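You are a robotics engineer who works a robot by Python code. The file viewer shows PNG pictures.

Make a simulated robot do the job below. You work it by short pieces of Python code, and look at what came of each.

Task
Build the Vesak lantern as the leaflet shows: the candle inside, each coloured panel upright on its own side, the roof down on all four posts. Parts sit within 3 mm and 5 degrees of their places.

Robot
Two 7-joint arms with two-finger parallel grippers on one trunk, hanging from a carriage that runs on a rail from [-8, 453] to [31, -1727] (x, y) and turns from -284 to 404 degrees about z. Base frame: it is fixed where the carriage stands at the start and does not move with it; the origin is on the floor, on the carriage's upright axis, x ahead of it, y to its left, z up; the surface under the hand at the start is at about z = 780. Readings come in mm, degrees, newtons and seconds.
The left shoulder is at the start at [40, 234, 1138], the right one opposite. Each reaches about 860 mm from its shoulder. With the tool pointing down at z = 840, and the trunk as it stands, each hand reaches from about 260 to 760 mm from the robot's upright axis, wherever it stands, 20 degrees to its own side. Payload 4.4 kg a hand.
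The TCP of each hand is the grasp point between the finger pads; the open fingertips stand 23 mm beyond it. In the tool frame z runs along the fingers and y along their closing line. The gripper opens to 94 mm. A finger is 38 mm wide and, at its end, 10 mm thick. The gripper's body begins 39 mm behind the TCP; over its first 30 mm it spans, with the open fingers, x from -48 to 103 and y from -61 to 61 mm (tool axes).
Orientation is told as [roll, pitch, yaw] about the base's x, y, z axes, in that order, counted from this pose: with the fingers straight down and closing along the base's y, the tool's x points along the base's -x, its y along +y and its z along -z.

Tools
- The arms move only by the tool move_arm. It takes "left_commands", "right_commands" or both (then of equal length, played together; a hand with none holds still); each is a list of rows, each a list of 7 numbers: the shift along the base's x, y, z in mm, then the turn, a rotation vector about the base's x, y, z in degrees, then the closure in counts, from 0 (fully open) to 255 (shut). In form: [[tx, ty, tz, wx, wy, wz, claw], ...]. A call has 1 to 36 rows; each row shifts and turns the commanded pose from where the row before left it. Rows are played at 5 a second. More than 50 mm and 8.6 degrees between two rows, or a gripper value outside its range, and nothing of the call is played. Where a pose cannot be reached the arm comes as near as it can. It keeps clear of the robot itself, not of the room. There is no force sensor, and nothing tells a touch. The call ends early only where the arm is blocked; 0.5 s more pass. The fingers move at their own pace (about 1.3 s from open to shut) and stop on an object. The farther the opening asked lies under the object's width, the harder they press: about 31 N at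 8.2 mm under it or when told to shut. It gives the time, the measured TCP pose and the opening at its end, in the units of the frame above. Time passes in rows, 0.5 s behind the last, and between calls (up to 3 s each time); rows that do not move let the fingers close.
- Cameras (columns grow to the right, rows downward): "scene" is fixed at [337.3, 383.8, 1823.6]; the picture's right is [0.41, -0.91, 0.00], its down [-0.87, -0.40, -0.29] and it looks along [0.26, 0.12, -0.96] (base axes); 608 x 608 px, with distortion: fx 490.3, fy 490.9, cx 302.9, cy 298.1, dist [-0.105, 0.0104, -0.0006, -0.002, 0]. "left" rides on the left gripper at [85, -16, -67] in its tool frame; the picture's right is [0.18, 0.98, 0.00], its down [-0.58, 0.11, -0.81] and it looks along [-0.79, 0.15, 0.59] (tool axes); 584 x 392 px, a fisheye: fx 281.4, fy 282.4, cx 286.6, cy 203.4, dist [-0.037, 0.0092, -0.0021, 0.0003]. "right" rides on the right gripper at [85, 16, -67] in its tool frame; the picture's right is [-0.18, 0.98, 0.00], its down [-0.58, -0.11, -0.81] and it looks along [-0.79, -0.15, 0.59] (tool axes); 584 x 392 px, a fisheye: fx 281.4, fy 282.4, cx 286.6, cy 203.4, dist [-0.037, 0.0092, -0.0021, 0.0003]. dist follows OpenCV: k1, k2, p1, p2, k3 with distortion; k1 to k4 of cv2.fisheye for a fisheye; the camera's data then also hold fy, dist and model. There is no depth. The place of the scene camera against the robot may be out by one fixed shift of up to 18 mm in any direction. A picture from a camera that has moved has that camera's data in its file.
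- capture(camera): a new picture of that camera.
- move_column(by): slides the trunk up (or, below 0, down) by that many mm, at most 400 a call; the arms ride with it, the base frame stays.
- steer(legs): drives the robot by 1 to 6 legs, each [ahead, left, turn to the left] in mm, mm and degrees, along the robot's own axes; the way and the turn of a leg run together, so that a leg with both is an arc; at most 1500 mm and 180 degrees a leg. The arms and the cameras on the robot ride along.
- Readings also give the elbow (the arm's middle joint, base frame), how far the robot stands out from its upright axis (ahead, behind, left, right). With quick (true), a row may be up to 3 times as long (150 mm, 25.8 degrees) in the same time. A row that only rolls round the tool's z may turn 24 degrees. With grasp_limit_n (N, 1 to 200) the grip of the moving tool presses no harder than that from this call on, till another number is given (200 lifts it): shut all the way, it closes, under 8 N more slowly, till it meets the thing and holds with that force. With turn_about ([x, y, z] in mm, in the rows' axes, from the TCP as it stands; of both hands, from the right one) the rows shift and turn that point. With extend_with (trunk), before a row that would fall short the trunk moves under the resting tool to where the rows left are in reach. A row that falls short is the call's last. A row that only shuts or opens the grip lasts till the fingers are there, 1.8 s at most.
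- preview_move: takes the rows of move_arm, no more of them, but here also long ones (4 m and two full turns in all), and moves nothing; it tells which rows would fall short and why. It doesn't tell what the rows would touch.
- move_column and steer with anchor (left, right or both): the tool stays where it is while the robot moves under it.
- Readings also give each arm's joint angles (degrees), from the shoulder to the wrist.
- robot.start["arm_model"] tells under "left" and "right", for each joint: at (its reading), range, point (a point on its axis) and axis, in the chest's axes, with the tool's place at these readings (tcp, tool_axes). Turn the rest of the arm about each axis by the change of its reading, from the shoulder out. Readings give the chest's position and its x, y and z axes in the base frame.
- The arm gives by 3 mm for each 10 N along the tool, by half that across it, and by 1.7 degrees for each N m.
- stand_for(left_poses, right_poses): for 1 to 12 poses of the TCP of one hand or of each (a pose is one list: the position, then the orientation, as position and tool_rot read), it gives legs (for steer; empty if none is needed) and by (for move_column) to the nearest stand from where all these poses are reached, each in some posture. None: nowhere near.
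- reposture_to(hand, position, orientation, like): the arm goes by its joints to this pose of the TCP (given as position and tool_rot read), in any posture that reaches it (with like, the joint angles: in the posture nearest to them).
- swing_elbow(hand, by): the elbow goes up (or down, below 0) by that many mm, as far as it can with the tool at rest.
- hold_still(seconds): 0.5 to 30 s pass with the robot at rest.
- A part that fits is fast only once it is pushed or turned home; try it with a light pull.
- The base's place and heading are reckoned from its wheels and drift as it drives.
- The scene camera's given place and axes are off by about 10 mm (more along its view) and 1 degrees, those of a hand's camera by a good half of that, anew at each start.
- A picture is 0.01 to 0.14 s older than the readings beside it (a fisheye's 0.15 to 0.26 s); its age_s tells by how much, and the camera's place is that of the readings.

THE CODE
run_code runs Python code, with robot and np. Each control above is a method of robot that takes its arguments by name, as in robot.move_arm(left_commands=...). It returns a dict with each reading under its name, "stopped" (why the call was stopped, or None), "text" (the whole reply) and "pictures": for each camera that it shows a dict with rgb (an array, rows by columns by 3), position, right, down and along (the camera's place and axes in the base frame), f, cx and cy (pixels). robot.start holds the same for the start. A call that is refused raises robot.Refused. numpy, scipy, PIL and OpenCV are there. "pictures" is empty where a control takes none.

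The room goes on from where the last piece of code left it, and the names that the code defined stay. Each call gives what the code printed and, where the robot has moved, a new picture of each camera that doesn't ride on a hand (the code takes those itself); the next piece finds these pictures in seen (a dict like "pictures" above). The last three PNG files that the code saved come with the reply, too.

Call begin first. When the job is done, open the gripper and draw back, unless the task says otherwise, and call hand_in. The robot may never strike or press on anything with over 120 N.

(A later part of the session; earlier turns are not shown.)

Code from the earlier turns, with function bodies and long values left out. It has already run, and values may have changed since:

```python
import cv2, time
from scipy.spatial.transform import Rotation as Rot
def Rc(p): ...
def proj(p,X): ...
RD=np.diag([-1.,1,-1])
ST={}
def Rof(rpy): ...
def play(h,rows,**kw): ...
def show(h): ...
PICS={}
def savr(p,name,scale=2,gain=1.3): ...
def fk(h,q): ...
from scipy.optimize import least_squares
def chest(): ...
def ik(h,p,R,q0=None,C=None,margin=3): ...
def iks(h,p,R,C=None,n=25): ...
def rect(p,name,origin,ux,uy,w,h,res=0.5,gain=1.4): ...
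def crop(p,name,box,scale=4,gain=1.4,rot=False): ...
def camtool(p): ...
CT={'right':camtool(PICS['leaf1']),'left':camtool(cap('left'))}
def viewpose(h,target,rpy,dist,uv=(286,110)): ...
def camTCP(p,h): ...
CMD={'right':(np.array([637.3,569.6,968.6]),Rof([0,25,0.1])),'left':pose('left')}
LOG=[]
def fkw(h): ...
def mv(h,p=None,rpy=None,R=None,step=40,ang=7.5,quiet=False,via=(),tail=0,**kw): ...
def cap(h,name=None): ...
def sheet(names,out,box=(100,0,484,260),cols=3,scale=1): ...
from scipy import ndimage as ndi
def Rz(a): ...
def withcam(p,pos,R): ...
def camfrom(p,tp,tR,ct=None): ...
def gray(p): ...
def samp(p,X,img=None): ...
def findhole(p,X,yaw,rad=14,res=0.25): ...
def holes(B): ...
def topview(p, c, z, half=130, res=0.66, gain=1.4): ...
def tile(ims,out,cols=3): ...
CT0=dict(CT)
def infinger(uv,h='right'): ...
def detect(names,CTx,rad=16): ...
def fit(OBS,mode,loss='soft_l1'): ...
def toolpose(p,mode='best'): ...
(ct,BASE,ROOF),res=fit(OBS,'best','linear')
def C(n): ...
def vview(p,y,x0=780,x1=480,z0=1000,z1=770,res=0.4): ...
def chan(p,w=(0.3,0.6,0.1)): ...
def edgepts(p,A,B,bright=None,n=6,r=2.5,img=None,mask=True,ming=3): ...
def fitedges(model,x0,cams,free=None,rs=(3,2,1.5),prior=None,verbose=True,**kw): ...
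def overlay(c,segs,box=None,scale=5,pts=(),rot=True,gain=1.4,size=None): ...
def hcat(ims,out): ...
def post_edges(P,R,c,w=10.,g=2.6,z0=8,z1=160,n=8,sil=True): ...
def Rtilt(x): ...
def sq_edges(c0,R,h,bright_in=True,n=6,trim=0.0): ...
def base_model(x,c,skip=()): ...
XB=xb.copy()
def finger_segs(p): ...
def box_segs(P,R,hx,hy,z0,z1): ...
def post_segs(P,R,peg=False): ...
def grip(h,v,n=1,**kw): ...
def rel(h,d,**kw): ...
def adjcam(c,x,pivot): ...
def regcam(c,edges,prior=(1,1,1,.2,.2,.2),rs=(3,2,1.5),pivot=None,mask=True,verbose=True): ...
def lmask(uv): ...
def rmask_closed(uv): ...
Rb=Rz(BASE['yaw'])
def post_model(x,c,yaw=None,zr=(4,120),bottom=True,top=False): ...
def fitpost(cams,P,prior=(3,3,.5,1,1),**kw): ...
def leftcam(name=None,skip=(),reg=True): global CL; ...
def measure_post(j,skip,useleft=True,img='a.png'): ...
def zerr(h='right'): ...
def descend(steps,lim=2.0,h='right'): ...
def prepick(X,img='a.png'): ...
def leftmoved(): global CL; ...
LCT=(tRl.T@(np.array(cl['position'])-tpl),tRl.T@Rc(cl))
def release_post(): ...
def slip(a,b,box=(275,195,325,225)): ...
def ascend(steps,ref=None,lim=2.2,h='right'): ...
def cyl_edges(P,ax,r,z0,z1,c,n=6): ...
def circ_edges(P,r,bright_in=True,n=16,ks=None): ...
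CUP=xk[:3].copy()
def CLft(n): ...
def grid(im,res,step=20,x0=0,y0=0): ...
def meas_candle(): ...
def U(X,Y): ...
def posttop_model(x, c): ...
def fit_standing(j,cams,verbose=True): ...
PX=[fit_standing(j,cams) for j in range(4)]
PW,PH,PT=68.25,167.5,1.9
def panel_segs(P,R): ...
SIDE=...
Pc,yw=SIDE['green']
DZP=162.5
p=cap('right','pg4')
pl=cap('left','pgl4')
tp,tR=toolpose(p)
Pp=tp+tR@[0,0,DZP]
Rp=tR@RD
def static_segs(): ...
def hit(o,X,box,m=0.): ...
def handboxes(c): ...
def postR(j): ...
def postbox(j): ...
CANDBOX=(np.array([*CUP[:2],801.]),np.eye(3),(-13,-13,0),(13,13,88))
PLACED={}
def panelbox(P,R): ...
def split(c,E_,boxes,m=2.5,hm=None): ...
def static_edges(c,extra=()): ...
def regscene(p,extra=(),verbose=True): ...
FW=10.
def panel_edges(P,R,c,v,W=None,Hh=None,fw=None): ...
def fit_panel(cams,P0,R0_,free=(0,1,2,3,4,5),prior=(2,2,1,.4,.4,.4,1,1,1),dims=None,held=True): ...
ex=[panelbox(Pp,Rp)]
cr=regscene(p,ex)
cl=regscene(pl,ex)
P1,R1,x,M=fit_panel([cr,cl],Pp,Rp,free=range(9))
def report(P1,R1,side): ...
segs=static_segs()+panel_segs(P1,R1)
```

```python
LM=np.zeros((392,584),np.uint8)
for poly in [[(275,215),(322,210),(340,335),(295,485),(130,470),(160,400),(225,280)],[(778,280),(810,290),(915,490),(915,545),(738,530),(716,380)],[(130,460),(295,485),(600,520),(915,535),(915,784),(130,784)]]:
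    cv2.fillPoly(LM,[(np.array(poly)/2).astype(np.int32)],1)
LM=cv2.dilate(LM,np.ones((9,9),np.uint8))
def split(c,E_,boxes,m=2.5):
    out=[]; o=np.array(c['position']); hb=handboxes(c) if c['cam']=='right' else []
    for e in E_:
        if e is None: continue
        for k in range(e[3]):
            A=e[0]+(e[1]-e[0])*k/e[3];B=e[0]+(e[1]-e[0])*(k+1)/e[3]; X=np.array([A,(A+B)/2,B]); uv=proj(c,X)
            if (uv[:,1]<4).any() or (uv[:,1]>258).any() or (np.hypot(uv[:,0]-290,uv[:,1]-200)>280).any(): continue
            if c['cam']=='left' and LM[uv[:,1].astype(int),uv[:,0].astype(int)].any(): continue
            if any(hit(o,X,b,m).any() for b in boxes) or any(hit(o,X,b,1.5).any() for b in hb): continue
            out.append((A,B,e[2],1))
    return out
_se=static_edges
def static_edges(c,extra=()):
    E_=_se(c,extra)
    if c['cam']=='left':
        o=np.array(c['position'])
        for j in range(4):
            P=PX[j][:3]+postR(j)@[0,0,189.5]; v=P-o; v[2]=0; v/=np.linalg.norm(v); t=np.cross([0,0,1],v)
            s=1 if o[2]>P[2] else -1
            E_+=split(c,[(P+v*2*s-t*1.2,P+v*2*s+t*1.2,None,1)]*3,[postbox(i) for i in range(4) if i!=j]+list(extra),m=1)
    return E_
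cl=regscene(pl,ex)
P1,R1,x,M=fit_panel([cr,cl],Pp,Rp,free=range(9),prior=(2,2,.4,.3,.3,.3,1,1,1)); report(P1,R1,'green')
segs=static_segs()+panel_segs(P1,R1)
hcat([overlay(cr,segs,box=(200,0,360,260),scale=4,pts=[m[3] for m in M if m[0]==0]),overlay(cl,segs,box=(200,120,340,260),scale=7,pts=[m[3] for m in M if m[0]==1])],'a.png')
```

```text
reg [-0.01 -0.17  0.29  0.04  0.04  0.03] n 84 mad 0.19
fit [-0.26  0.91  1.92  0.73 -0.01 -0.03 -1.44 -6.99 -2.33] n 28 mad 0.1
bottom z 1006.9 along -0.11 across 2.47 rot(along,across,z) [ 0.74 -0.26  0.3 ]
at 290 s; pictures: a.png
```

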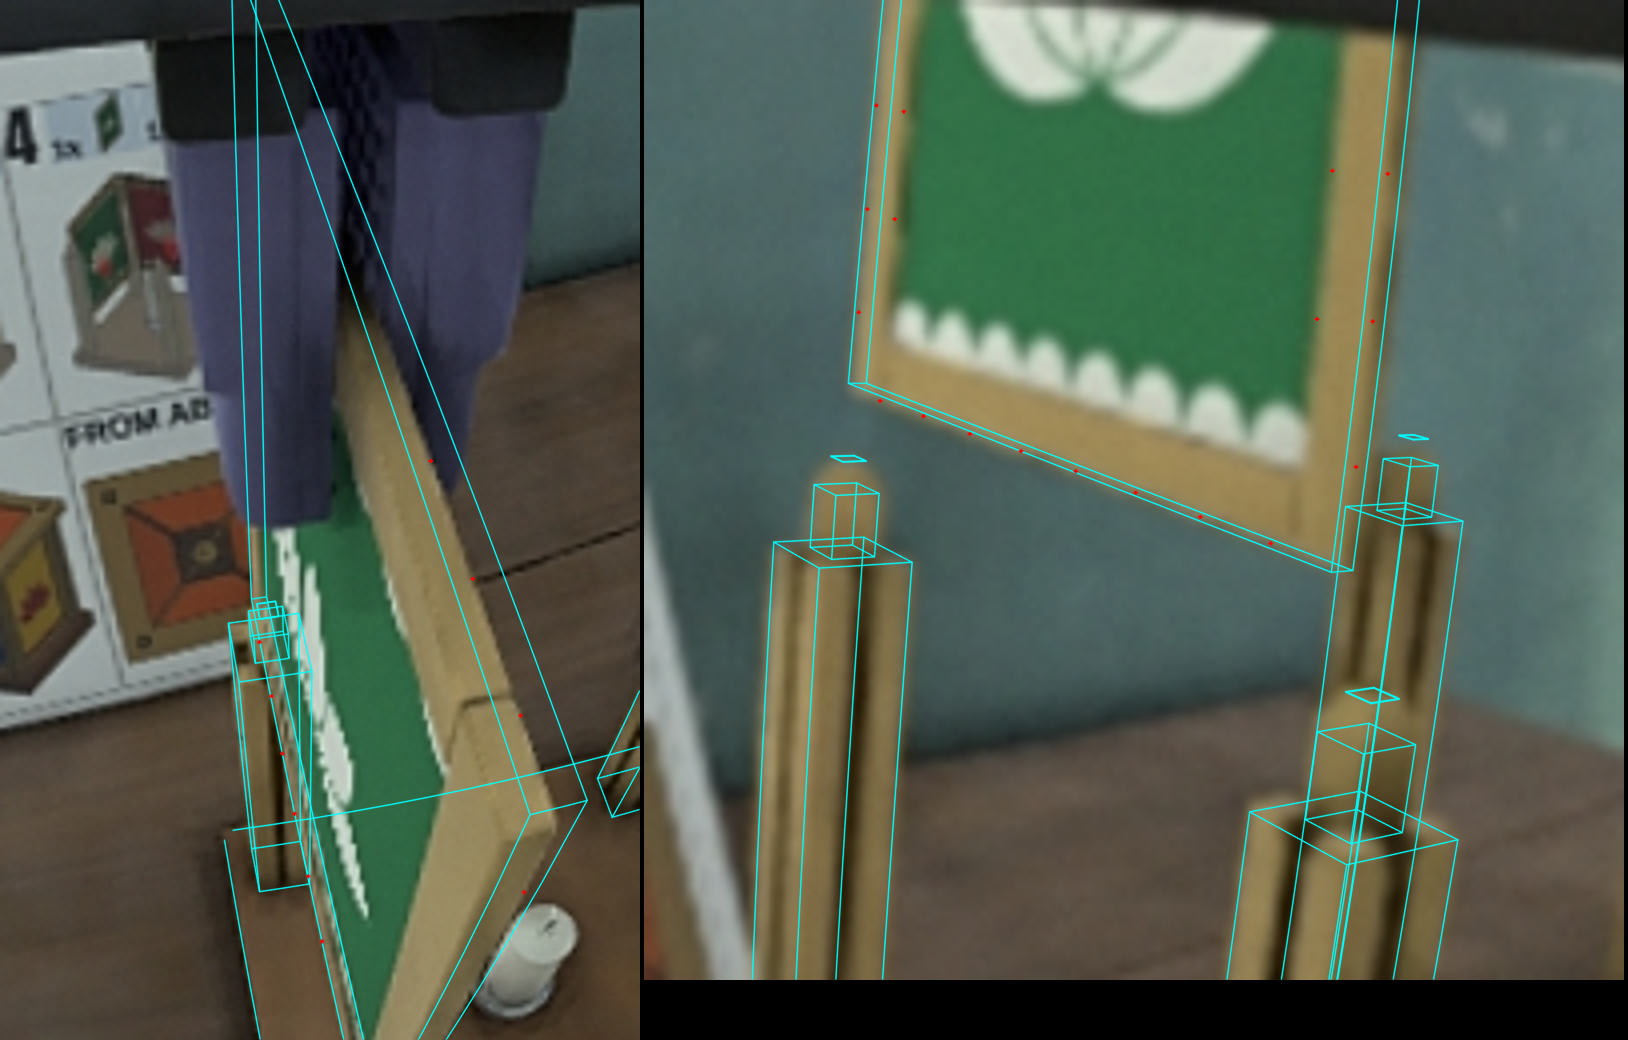

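```python
_ep=edgepts
def edgepts(p,A,B,bright=None,n=6,r=2.5,img=None,mask=True,ming=3):
    if bright is not None and not COLOR: return _ep(p,A,B,bright,n,r,img,mask,ming)
    rgb=np.asarray(p['rgb']).astype(np.float32); A=np.array(A,float);B=np.array(B,float); out=[]; s=np.arange(-r-1,r+1.01,0.25)
    for k in range(n):
        ts=(k+np.linspace(0,1,9))/n; X=A+ts[:,None]*(B-A); uv=proj(p,X)
        if mask and any((mask if callable(mask) else infinger)(u) for u in uv[[0,4,8]]): continue
        d=uv[-1]-uv[0]; d/=np.linalg.norm(d)+1e-9; nn=np.array([-d[1],d[0]])
        P=uv[:,None,:]+s[None,:,None]*nn
        g=np.array([ndi.map_coordinates(rgb[...,i],[P[...,1],P[...,0]],order=1,mode='nearest').mean(0) for i in range(3)])
        dg=ndi.gaussian_filter1d(g,2.0,order=1,axis=1)*4; dg=np.sqrt((dg**2).mean(0)+3*((dg-dg.mean(0))**2).mean(0))
        i=4+np.argmax(dg[4:-4])
        if i in(4,len(s)-5) or dg[i]<ming: continue
        a,b,c=dg[i-1:i+2]; o=s[i]+0.25*0.5*(a-c)/(a-2*b+c); out.append((ts[4],uv[4]+o*nn,nn,dg[i]))
    return out
COLOR=False; FW=8.5
def meas_panel(side,useleft=True,free=(0,1,2,3,4,5),lbox=None):
    p=cap('right','last'); tp,tR=toolpose(p); Pp=tp+tR@[0,0,DZP]; Rp=tR@RD; ex=[panelbox(Pp,Rp)]
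    cams=[regscene(p,ex)]
    if useleft: cams.append(regscene(cap('left','lastl'),ex))
    print('kinematic:',end=' '); report(Pp,Rp,side)
    P1,R1,x,M=fit_panel(cams,Pp,Rp,free=free,prior=(2,2,.7,.3,.3,.3,1,1,1)); print('vision:   ',end=' '); d,ang=report(P1,R1,side)
    segs=static_segs()+panel_segs(P1,R1); ims=[overlay(cams[0],segs,box=(210,0,350,200),scale=5,pts=[m[3] for m in M if m[0]==0])]
    if useleft:
        u=proj(cams[1],[P1+R1@[s_*85,0,z] for s_ in(1,-1) for z in(-40,50)]); lo=u.min(0).astype(int)-4;hi=u.max(0).astype(int)+4
        sc=int(min(1000/(hi[1]-lo[1]),1100/(hi[0]-lo[0]))); ims.append(overlay(cams[1],segs,box=(*lo,*hi),scale=sc,pts=[m[3] for m in M if m[0]==1]))
    hcat(ims,'a.png'); return d,ang
mv('right',CMD['right'][0]+[-0.1,-2.2,-9],R=Rtilt([-0.2,0.25,-0.2])@CMD['right'][1],step=5,tail=2,turn_about=[0,0,0])
d,ang=meas_panel('green')
```

```text
right cmd [ 631.66  605.73 1157.  ] [-0.23  0.22 -8.28] err [-0.56  1.97  1.5 ] [-0.08 -0.11  0.28] fkerr [0.12 1.07 1.29] gap 3.3 elbz 1226.0
reg [-0.3  -0.29 -0.05  0.03 -0.04  0.04] n 56 mad 0.04
reg [-0.   -0.26  0.24  0.04  0.03  0.04] n 87 mad 0.2
kinematic: bottom z 995.1 along 0.35 across -1.61 rot(along,across,z) [-0.34  0.14  0.27]
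fit [-2.43  1.24  2.9  -0.07  0.22  0.    0.    0.    0.  ] n 24 mad 0.14
vision:    bottom z 998.0 along -2.24 across -0.73 rot(along,across,z) [-0.41  0.35  0.27]
at 291 s; pictures: scene, a.png
```

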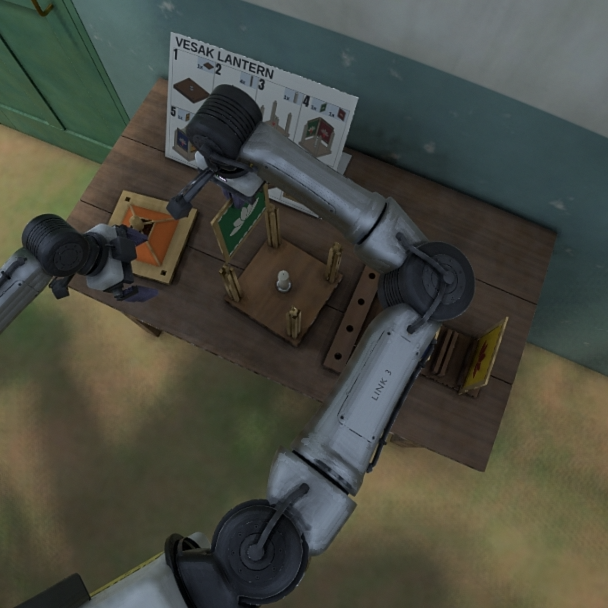

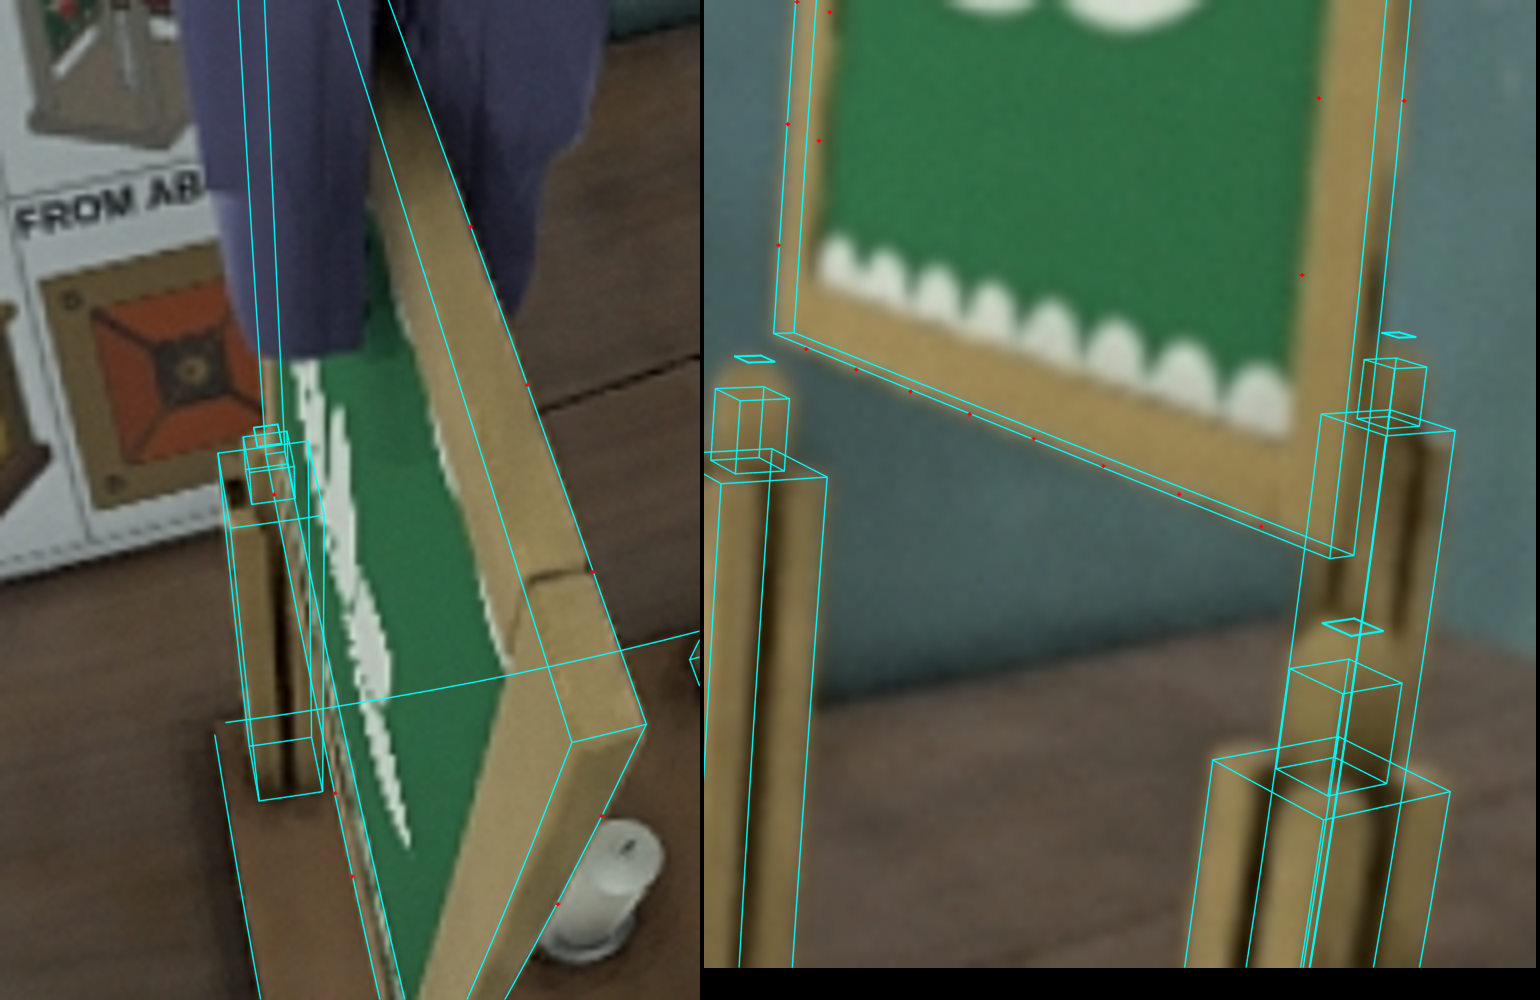

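```python
rel('right',[0,0,12],quiet=True)
LV=[([470,760,960],[0,-20,-50]),([440,740,1090],[0,-10,-35]),([420,680,900],[0,-25,-25]),([400,600,900],[0,-35,-12]),([400,600,1040],[0,-20,-10]),([380,640,960],[15,-30,5]),([360,760,940],[0,-25,-15]),([420,800,1000],[-15,-20,-30]),([440,700,1000],[0,5,-30]),([400,560,980],[0,-30,0])]
for P,rpy in LV: print(P,ik('left',P,Rof(rpy),margin=3)[:2])
```

```text
[470, 760, 960] (array([ 76.92, -13.51, -92.3 ,  52.89,  92.7 , -67.74, -42.15]), np.float64(4.410648228835512e-05))
[440, 740, 1090] (array([ 92.18, -10.74, -91.27,  68.81,  94.64, -79.43, -11.73]), np.float64(0.0001392524800941439))
[420, 680, 900] (array([ 66.52,  -6.12, -94.24,  79.53,  64.04, -59.63,   7.61]), np.float64(0.0004087512419400562))
[400, 600, 900] (array([ 48.92,  -6.99, -85.72,  92.45,  33.25, -68.1 ,  28.08]), np.float64(0.0005362208390047332))
[400, 600, 1040] (array([ 79.32, -13.31, -88.83,  93.33,  66.85, -78.93,  40.9 ]), np.float64(0.00044797370307336635))
[380, 640, 960] (array([ 60.28,  -9.98, -89.95,  98.28,  28.52, -93.78,  55.18]), np.float64(0.0005023937529424922))
[360, 760, 940] (array([ 67.53,   8.08, -88.06,  94.11,  61.07, -66.14,  15.95]), np.float64(0.0004402751915596069))
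[420, 800, 1000] (array([ 79.08,  -3.47, -88.28,  61.9 , 101.09, -74.59, -26.77]), np.float64(5.758490945178042e-05))
[440, 700, 1000] (array([ 79.45, -20.  , -90.02,  60.69,  79.06, -92.29,  -5.21]), np.float64(4.385578813908845))
[400, 560, 980] (array([ 59.08, -15.37, -87.1 ,  96.21,  37.83, -84.07,  49.71]), np.float64(0.0005114145939567366))
at 292 s; pictures: scene
```

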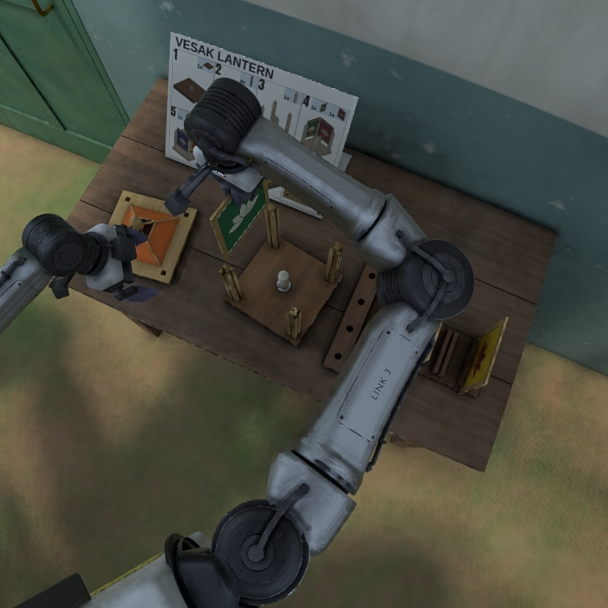

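```python
LV[8]=([410,720,1000],[0,0,-30])
LN=[]
for i,(P,rpy) in enumerate(LV):
    mv('left',P,rpy,tail=2,quiet=True); cap('left','L%d'%i); LN.append('L%d'%i)
EL=np.array([l[3]-l[1] for l in LOG[-10:]]); print(EL.mean(0),EL.std(0))
CMD['left']=(CMD['left'][0]+EL.mean(0),CMD['left'][1])
for n in LN: PICS[n]['cmd']=(PICS[n]['cmd'][0]+EL.mean(0),PICS[n]['cmd'][1])
CT0['left']=(np.mean([camtool(PICS[n])[0] for n in LN],0),Rot.from_matrix([camtool(PICS[n])[1] for n in LN]).mean().as_matrix()); print(CT0['left'][0])
tp,tR=CMD['right']; ex=[panelbox(tp+tR@[0,0,DZP],tR@RD)]
def roof_edges(c):
    Rr=Rz(ROOF['yaw']); L=[]
    for Hh in holes(ROOF): L+=sq_edges(Hh,Rr,5.4,False,1,2)
    return split(c,L,[(ROOF['c'],Rr,(-55,-55,0),(55,55,50)),(ROOF['c'],Rr,(-12,-12,0),(12,12,110))]+[postbox(j) for j in range(4)])
for it,r_ in enumerate([4,3,2,1.5]):
    D=[]
    for n in LN:
        c=C(n); img=chan(c); X=[];UV=[];NN=[]
        if it>0: cc=regcam(c,_se(c,ex),prior=(1,1,1,.2,.2,.2),rs=(3,),mask=False,verbose=False)
        else: cc=c
        for e in _se(cc,ex)+(roof_edges(cc) if it>1 else []):
            for t,uv,nn,g in edgepts(cc,e[0],e[1],e[2],1,r_,img,mask=False): X.append((e[0]+e[1])/2);UV.append(uv);NN.append(nn)
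        D.append((PICS[n],toolpose(PICS[n]),np.array(X),np.array(UV),np.array(NN)))
    def f(x):
        ct=(CT0['left'][0]+x[:3],Rot.from_rotvec(x[3:6],degrees=True).as_matrix()@CT0['left'][1]); res=[]
        for k,(p_,(tp,tR),X,UV,NN) in enumerate(D):
            z=x[9+6*k:15+6*k]; c=camfrom(p_,tp+x[6:9]+z[:3],Rot.from_rotvec(z[3:],degrees=True).as_matrix()@tR,ct)
            res+=[((proj(c,X)-UV)*NN).sum(1)*0.5,z/np.array([.6,.6,.6,.12,.12,.12])*0.3]
        return np.concatenate(res+[x[:9]/np.array([8,8,8,.8,.8,.8,1.5,1.5,1.5])*.3])
    if it==0: xl=np.r_[LCT[0]-CT0['left'][0],Rot.from_matrix(LCT[1]@CT0['left'][1].T).as_rotvec(degrees=True),np.zeros(3+6*len(D))]
    o=least_squares(f,xl,loss='soft_l1',f_scale=0.3); xl=o.x; print(xl[:9],np.median(abs(o.fun)),[len(d_[2]) for d_ in D])
    CT['left']=(CT0['left'][0]+xl[:3],Rot.from_rotvec(xl[3:6],degrees=True).as_matrix()@CT0['left'][1])
print(xl[9:].reshape(-1,6))
tile([overlay(C(n),static_segs(),box=(100,0,460,260),scale=2) for n in LN[:6]],'a.png',2)
```

```text
[ 0.45 -0.16  0.26] [1.03 0.75 0.75]
[ 84.45 -15.09 -67.2 ]
[-2.74  7.17  1.9   0.03 -0.47 -0.53 -1.03 -0.88 -1.07] 0.1010634065357229 [60, 73, 36, 48, 66, 56, 51, 70, 30, 59]
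[-2.73  7.02  1.82  0.03 -0.44 -0.54 -0.96 -0.81 -0.93] 0.09953551369044551 [60, 72, 37, 48, 66, 55, 50, 67, 28, 62]
[-1.78  6.5   2.38  0.06 -0.51 -0.55 -0.53 -0.26 -0.4 ] 0.09814498507447873 [65, 82, 46, 56, 78, 67, 62, 80, 37, 74]
[-1.83  6.48  2.36  0.06 -0.51 -0.55 -0.55 -0.24 -0.4 ] 0.09894816001178039 [65, 81, 46, 56, 78, 67, 62, 81, 38, 74]
[[-0.45 -0.3   0.07 -0.05 -0.01 -0.12]
 [ 0.25  0.22 -0.33  0.2   0.01  0.16]
 [-0.4  -0.4  -0.77 -0.04  0.07  0.  ]
 [ 0.43  1.57 -0.07  0.04 -0.03  0.11]
 [-0.29  0.55 -0.07  0.    0.02  0.04]
 [-0.34 -1.08 -0.03 -0.08  0.02 -0.07]
 [-0.12 -0.66  0.09 -0.04 -0.   -0.07]
 [ 1.37 -0.22  0.56 -0.07 -0.13 -0.09]
 [-0.05  0.4   0.03  0.16  0.01  0.03]
 [ 0.21  0.25  0.3  -0.   -0.06  0.03]]
at 307 s; pictures: scene, a.png
```

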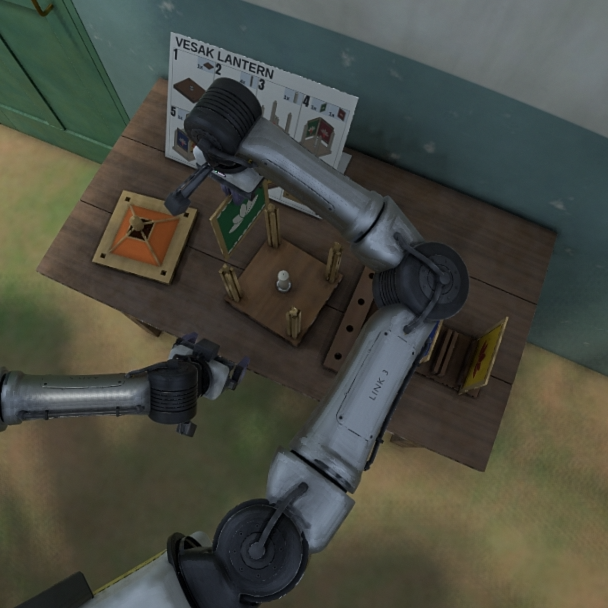

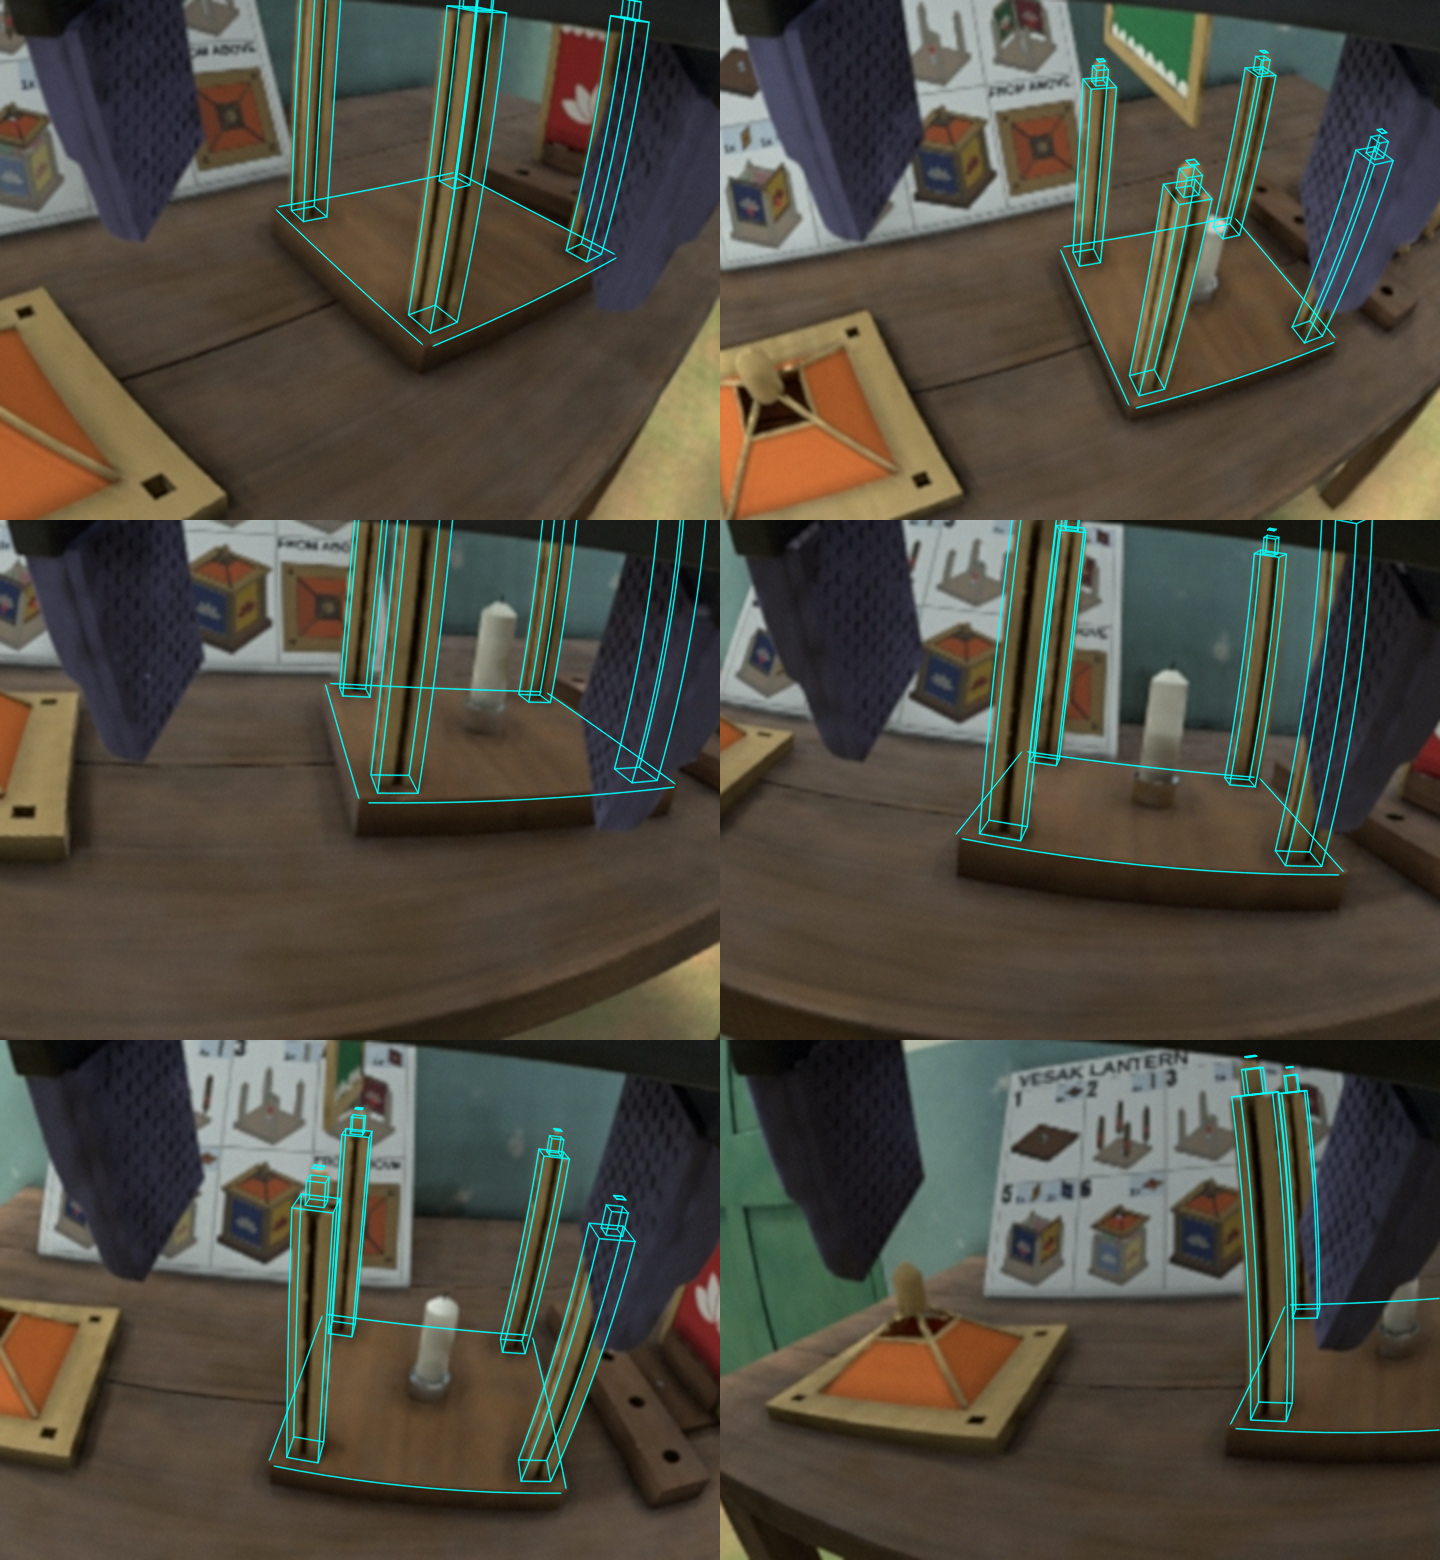

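```python
static_edges=_se
def regscene(p,extra=(),verbose=True):
    c=C(p)
    for rs in[(3,),(2,1.5)]:
        c=regcam(c,static_edges(c,extra),prior=(.8,.8,.5,.15,.15,.15),rs=rs,mask=False,verbose=False)
    if verbose: print('reg',c['cam'],np.array(c['position'])-C(p)['position'],Rot.from_matrix(Rc(c)@Rc(C(p)).T).as_rotvec(degrees=True))
    return c
mv('left',[400,640,1080],[0,-38,-20],quiet=True,tail=2); cap('left','M0')
mv('left',[440,760,1100],[0,-36,-40],quiet=True,tail=2); cap('left','M1')
mv('left',[475,790,1060],[0,-33,-54],quiet=True,tail=2); cap('left','M2')
p=cap('right','M3'); tp,tR=toolpose(p); Pp=tp+tR@[0,0,DZP]; Rp=tR@RD; ex=[panelbox(Pp,Rp)]
cams=[regscene(PICS[n],ex) for n in['M0','M1','M2','L1','M3']]
report(Pp,Rp,'green')
P1,R1,x,M=fit_panel(cams[:4],Pp,Rp,free=range(9),prior=(2,2,2,.4,.4,.4,1,1,1)); report(P1,R1,'green')
P1,R1,x,M=fit_panel(cams,Pp,Rp,free=range(9),prior=(2,2,2,.4,.4,.4,1,1,1)); report(P1,R1,'green')
segs=static_segs()+box_segs(P1,R1,PW+x[6],PT,0,PH+x[7])
hcat([overlay(c,segs,box=(190,60,350,262),scale=4,pts=[m[3] for m in M if m[0]==i]) for i,c in enumerate(cams[:3])],'a.png')
```

```text
reg left [-1.    0.15 -0.28] [0.18 0.21 0.03]
reg left [ 0.64 -0.42 -0.29] [0.18 0.23 0.  ]
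reg left [ 1.1  -1.64 -0.76] [ 0.12 -0.07  0.02]
reg left [ 0.63 -1.18 -0.64] [0.26 0.11 0.16]
reg right [ 0.14 -1.09 -0.84] [ 0.11 -0.09 -0.  ]
bottom z 1007.6 along -0.59 across -0.72 rot(along,across,z) [-0.28  0.18  0.32]
fit [-0.47  0.75 -0.44  0.33  0.34 -0.    0.27  0.    1.16] n 85 mad 0.19
bottom z 1007.2 along -1.17 across -0.04 rot(along,across,z) [0.05 0.51 0.31]
fit [-0.15  0.38 -0.62  0.2   0.27 -0.09  0.49  0.13  1.21] n 96 mad 0.19
bottom z 1007.0 along -0.80 across -0.37 rot(along,across,z) [-0.08  0.44  0.23]
at 311 s; pictures: scene, a.png
```

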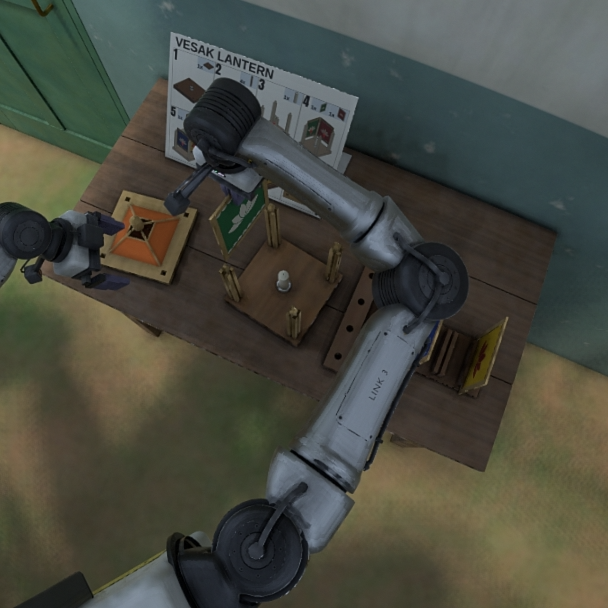

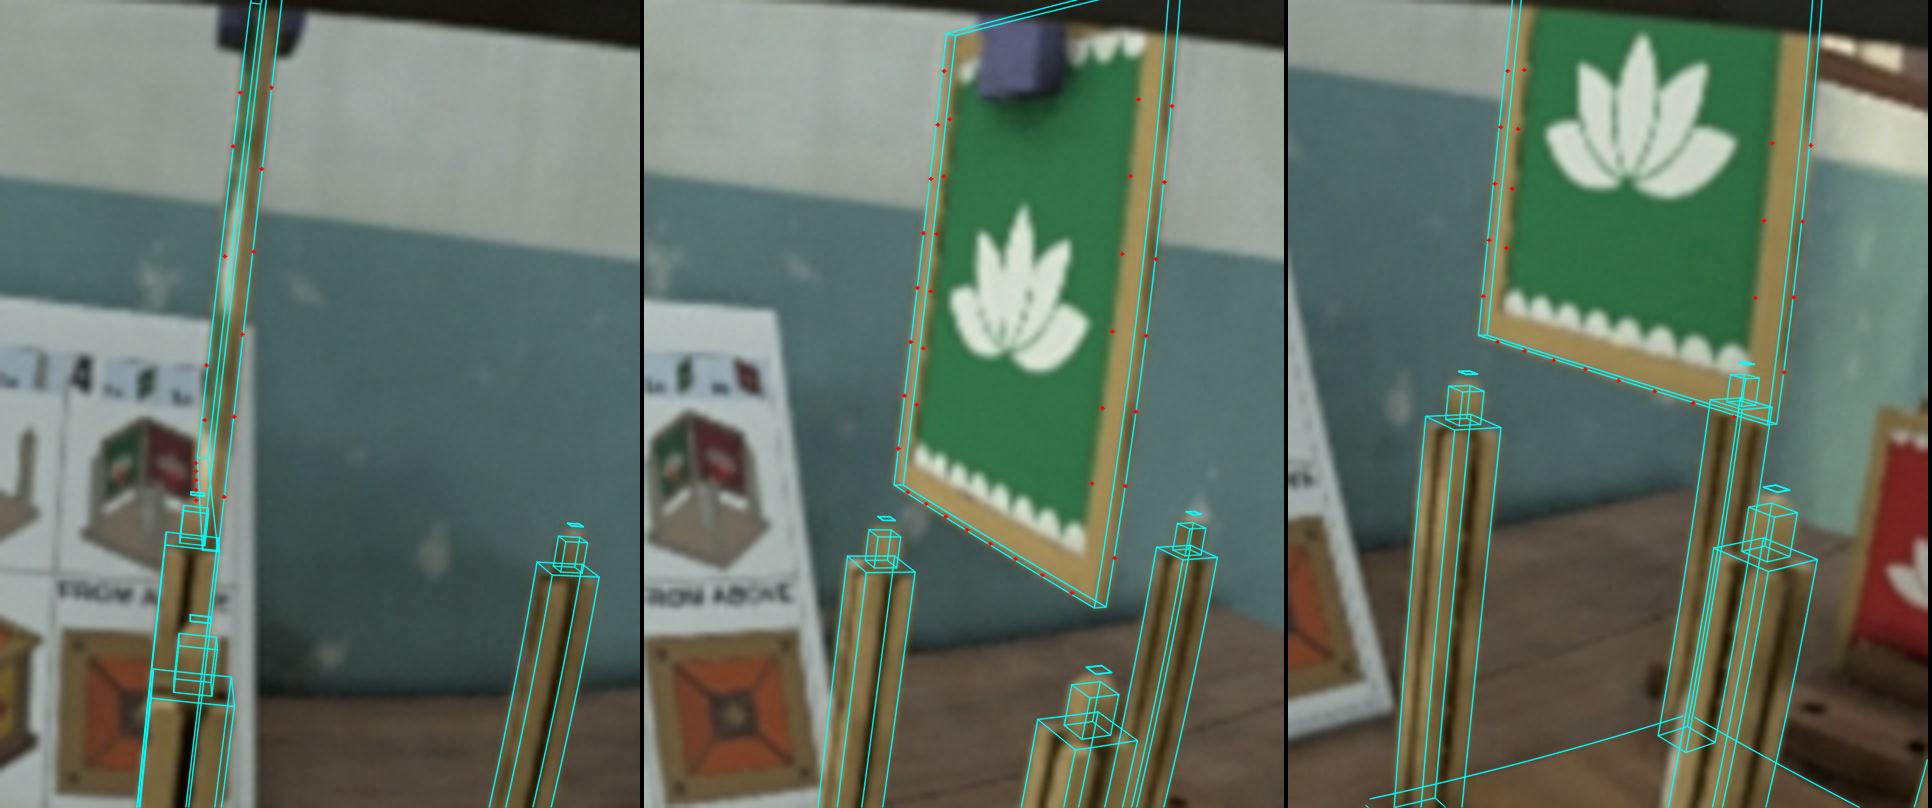

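```python
PW=68.6; FW=9.7
mv('right',CMD['right'][0]+[0.1,0.2,-10],R=Rtilt([0,-0.3,-0.2])@CMD['right'][1],step=5,quiet=True)
mv('left',[478,745,1040],[0,-28,-50],tail=1,quiet=True)
descend([6,5,5,4],lim=1.8)
d,ang=meas_panel('green')
```

```text
start [ 631.76  605.93 1159.  ] [-0.57  1.79  2.21] [-0.47  2.5   2.02]
z 1153.0 mean [ 0.21 -0.1  -0.19] fk [ 0.32 -0.46  0.3 ] gap 3.3
z 1148.0 mean [ 0.57 -0.52 -0.56] fk [ 0.37 -0.95  0.2 ] gap 3.3
z 1143.0 mean [-0.33  0.52 -0.17] fk [-0.24  0.3   0.15] gap 3.3
z 1139.0 mean [ 0.38 -0.42  0.29] fk [ 0.4  -0.36  0.6 ] gap 3.3
reg right [-0.37 -0.56 -0.48] [ 0.22 -0.06  0.  ]
reg left [-0.09 -1.21 -0.6 ] [ 0.17  0.01 -0.01]
kinematic: bottom z 978.6 along 1.12 across -0.84 rot(along,across,z) [-0.09 -0.21 -0.17]
fit [-0.46  1.06 -0.44  0.22  0.12  0.03  0.    0.    0.  ] n 27 mad 0.08
vision:    bottom z 978.2 along 0.51 across 0.14 rot(along,across,z) [ 0.13 -0.09 -0.14]
at 315 s; pictures: scene, a.png
```

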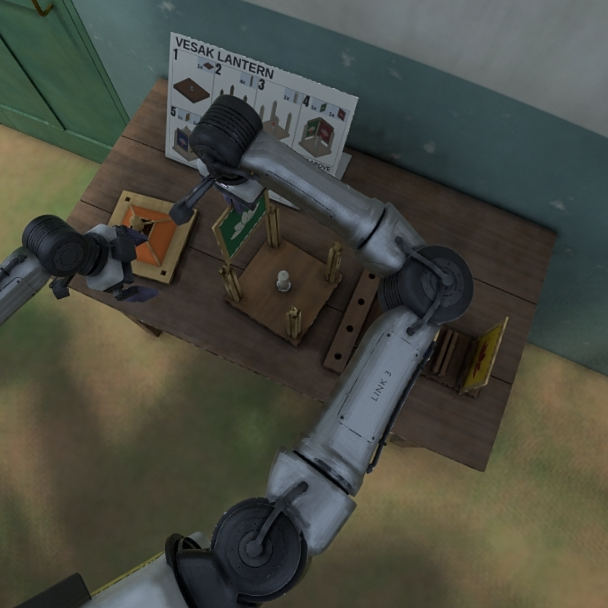

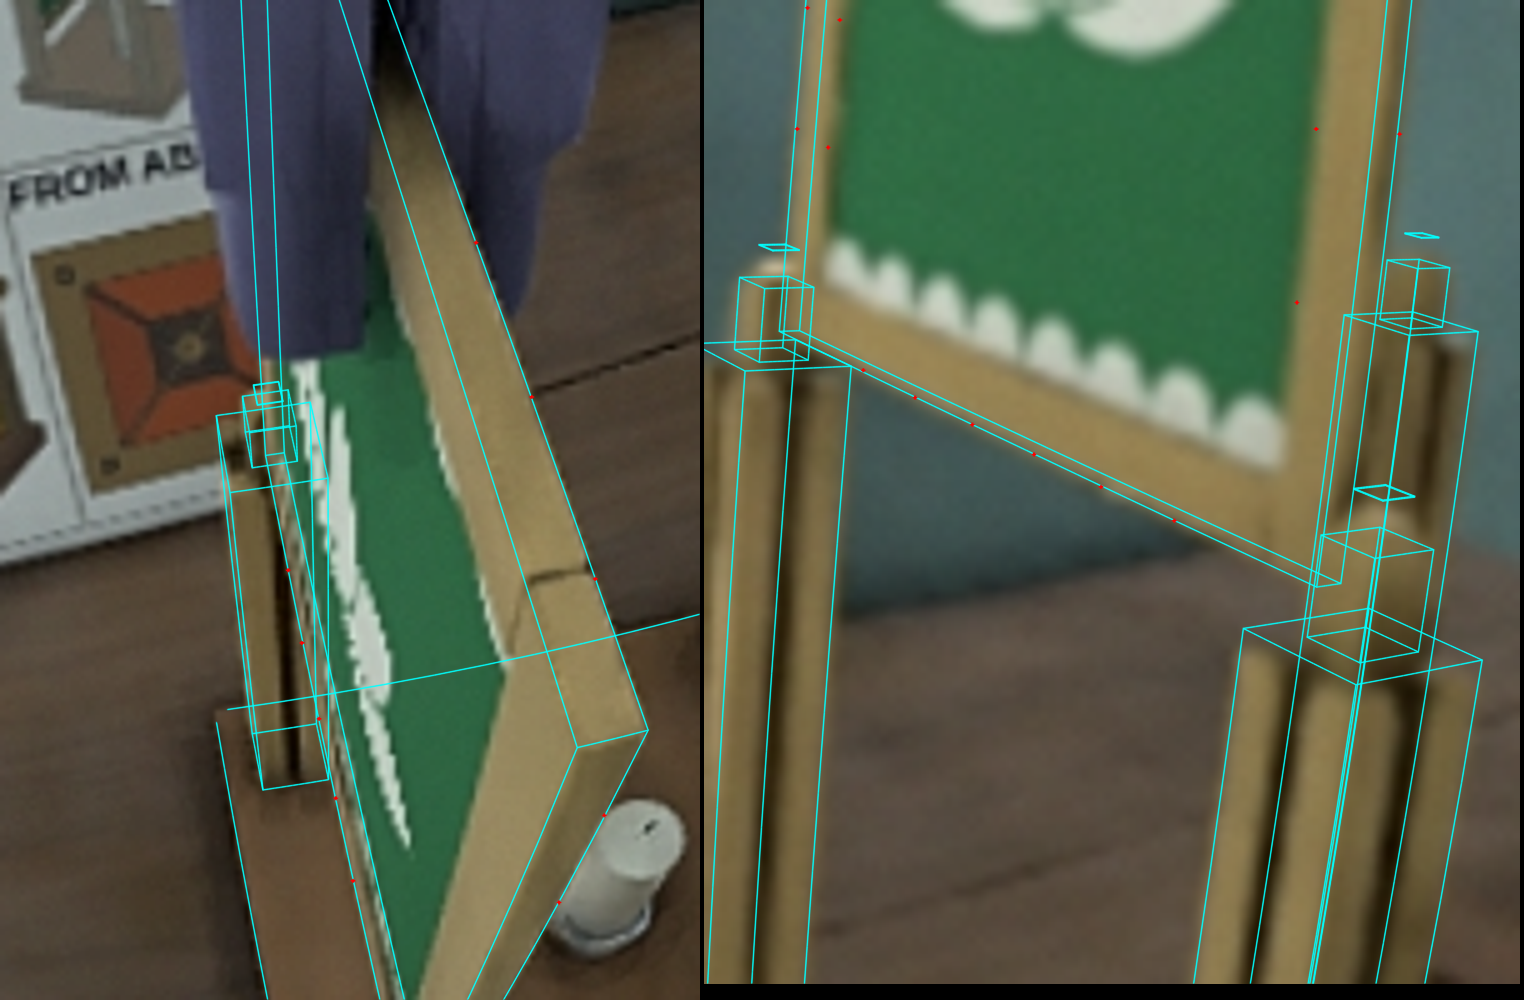

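```python
def slide(steps,target_xy,lim=2.0,h='right',gain=0.5):
    e0,f0=zerr(h); ez=[(e0[2]+f0[2])/2]; pos=CMD[h][0]+e0
    for d in steps:
        dxy=np.clip((np.array(target_xy)-pos[:2])*gain,-0.7,0.7)
        rel(h,[dxy[0],dxy[1],-d],step=4,tail=1,quiet=True); e,f=zerr(h); pos=CMD[h][0]+e
        z=(e[2]+f[2])/2; give=z-np.mean(ez[-3:]); 
        print('z %.1f'%pos[2],'xy err',pos[:2]-target_xy,'zerr %.2f give %.2f'%(z,give),'gap',ST[h+'_finger_gap'])
        if give>lim: print('resistance'); return False
        if give<1: ez.append(z)
    return True
tp,tR=toolpose(PICS['last']); TXY=tp[:2]-d*0.7; print(TXY,SIDE['green'][0])
ok=slide([4,4,4,4,6,8,10],TXY)
d,ang=meas_panel('green')
```

```text
[631.2  606.96] [631.26 607.93 801.38]
z 1136.2 xy err [-0.9   0.46] zerr 1.07 give -1.49 gap 3.3
z 1132.5 xy err [-0.12  0.69] zerr 1.39 give -0.42 gap 3.3
z 1129.4 xy err [-1.28  0.15] zerr 2.08 give 0.41 gap 3.3
z 1124.1 xy err [ 0.38 -0.66] zerr 1.65 give 0.14 gap 3.3
z 1118.7 xy err [ 0.04 -0.41] zerr 2.04 give 0.33 gap 3.3
z 1111.4 xy err [0.61 1.92] zerr 2.70 give 0.78 gap 3.3
z 1100.5 xy err [0.35 1.13] zerr 1.78 give -0.35 gap 3.3
reg right [-0.66 -0.5   0.54] [ 0.08 -0.17 -0.12]
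reg left [-0.16 -1.07 -0.42] [ 0.17 -0.02  0.01]
kinematic: bottom z 937.7 along 1.00 across -0.23 rot(along,across,z) [-0.1  -0.17 -0.16]
fit [ 1.77 -3.98 -0.22 -1.19 -0.6   0.25  0.    0.    0.  ] n 29 mad 0.18
vision:    bottom z 937.5 along 3.33 across -3.92 rot(along,across,z) [-1.29 -0.77  0.08]
at 321 s; pictures: scene, a.png
```

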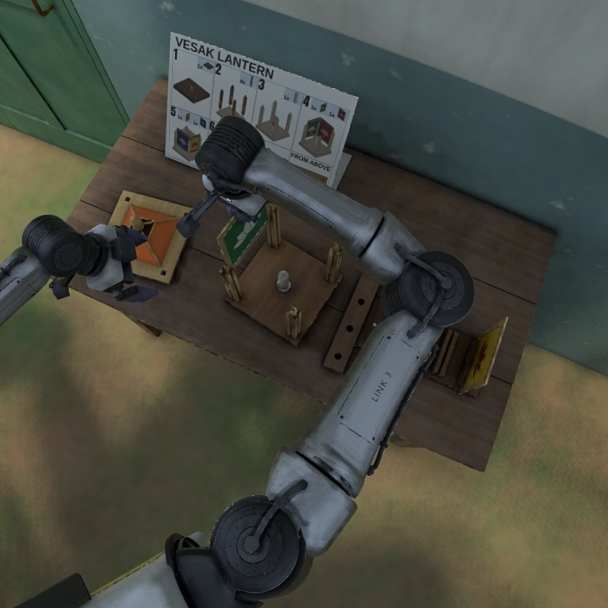

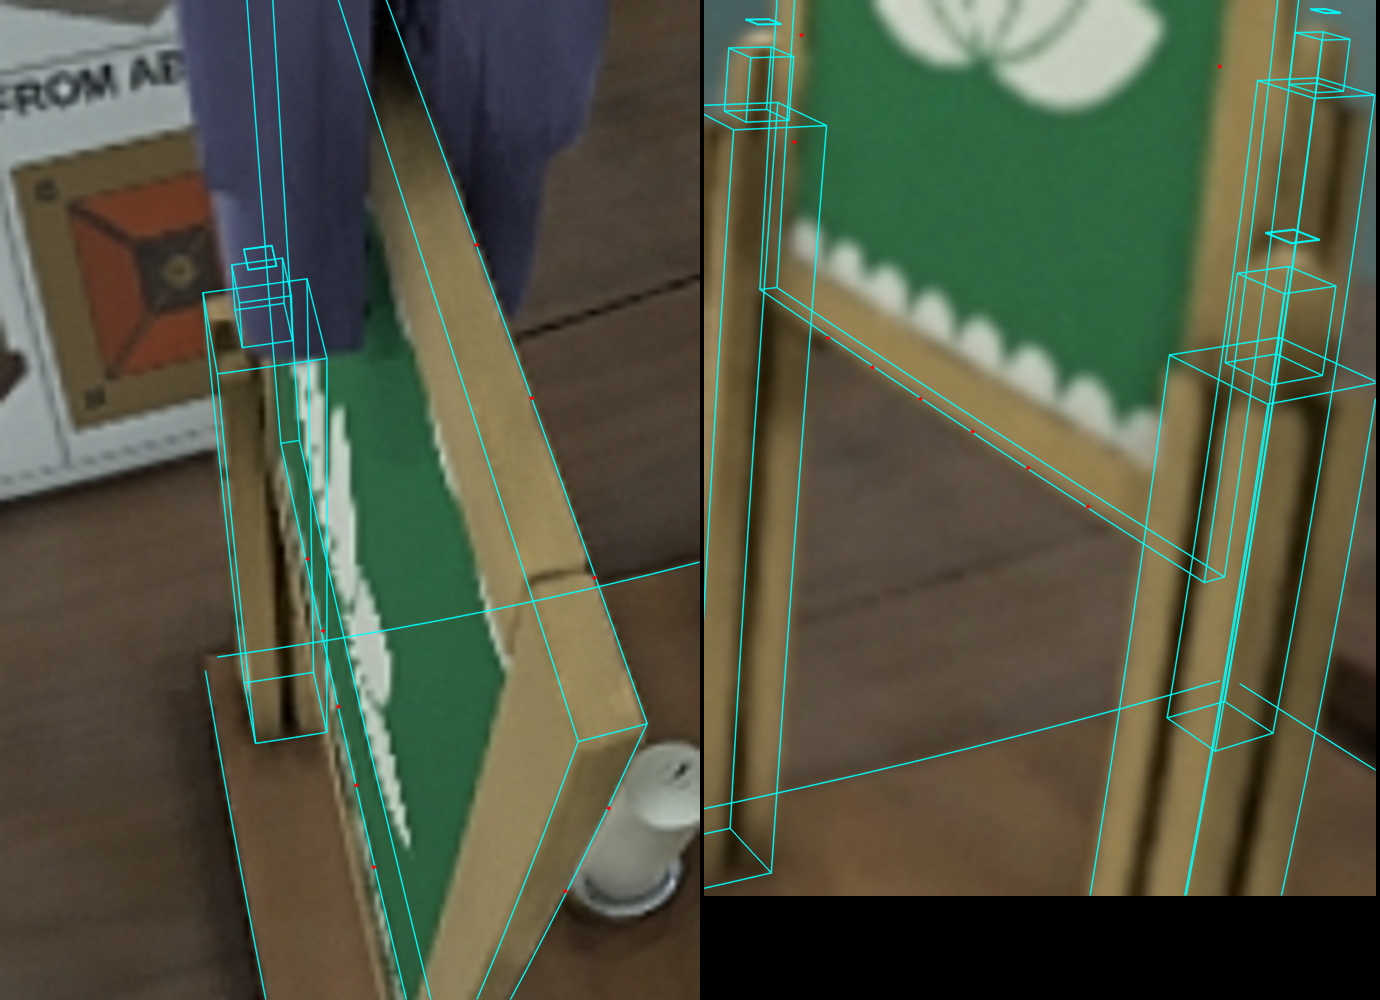

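```python
ok=slide([12]*10+[6,4,3,2,2,2,2],np.array([631.1,607.2]),lim=2.3,gain=0.4)
cap('right','pg5')
hcat([np.array(crop(PICS[n],None,(190,0,350,260),3,1.4,True)) for n in ['pg2','pg5']]+[np.array(crop(cap('left'),None,(150,0,400,260),3,1.4,True))],'a.png')
```

```text
z 1088.8 xy err [ 0.21 -0.45] zerr 2.18 give 0.40 gap 3.3
z 1077.4 xy err [ 0.76 -0.55] zerr 2.64 give 0.66 gap 3.3
z 1064.7 xy err [ 0.05 -0.9 ] zerr 1.77 give -0.43 gap 3.3
z 1052.5 xy err [-0.49  1.  ] zerr 1.84 give -0.36 gap 3.3
z 1040.7 xy err [ 0.44 -0.29] zerr 1.80 give -0.28 gap 3.3
z 1028.3 xy err [-0.55  0.36] zerr 1.38 give -0.43 gap 3.3
z 1017.6 xy err [ 0.51 -0.96] zerr 2.53 give 0.85 gap 3.3
z 1004.8 xy err [0.2  0.41] zerr 1.81 give -0.09 gap 3.3
z 993.2 xy err [-0.55 -0.56] zerr 2.32 give 0.41 gap 3.3
z 980.7 xy err [0.66 0.21] zerr 1.42 give -0.79 gap 3.3
z 975.0 xy err [0.62 0.07] zerr 1.82 give -0.03 gap 3.3
z 970.8 xy err [0.65 0.35] zerr 1.68 give -0.17 gap 3.3
z 967.2 xy err [-0.33 -0.07] zerr 1.41 give -0.24 gap 3.3
z 966.1 xy err [-0.91  0.12] zerr 1.68 give 0.04 gap 3.3
z 964.8 xy err [0.01 0.1 ] zerr 2.60 give 1.01 gap 3.3
z 964.5 xy err [0.15 0.48] zerr 4.10 give 2.51 gap 3.3
resistance
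at 337 s; pictures: scene, a.png
```

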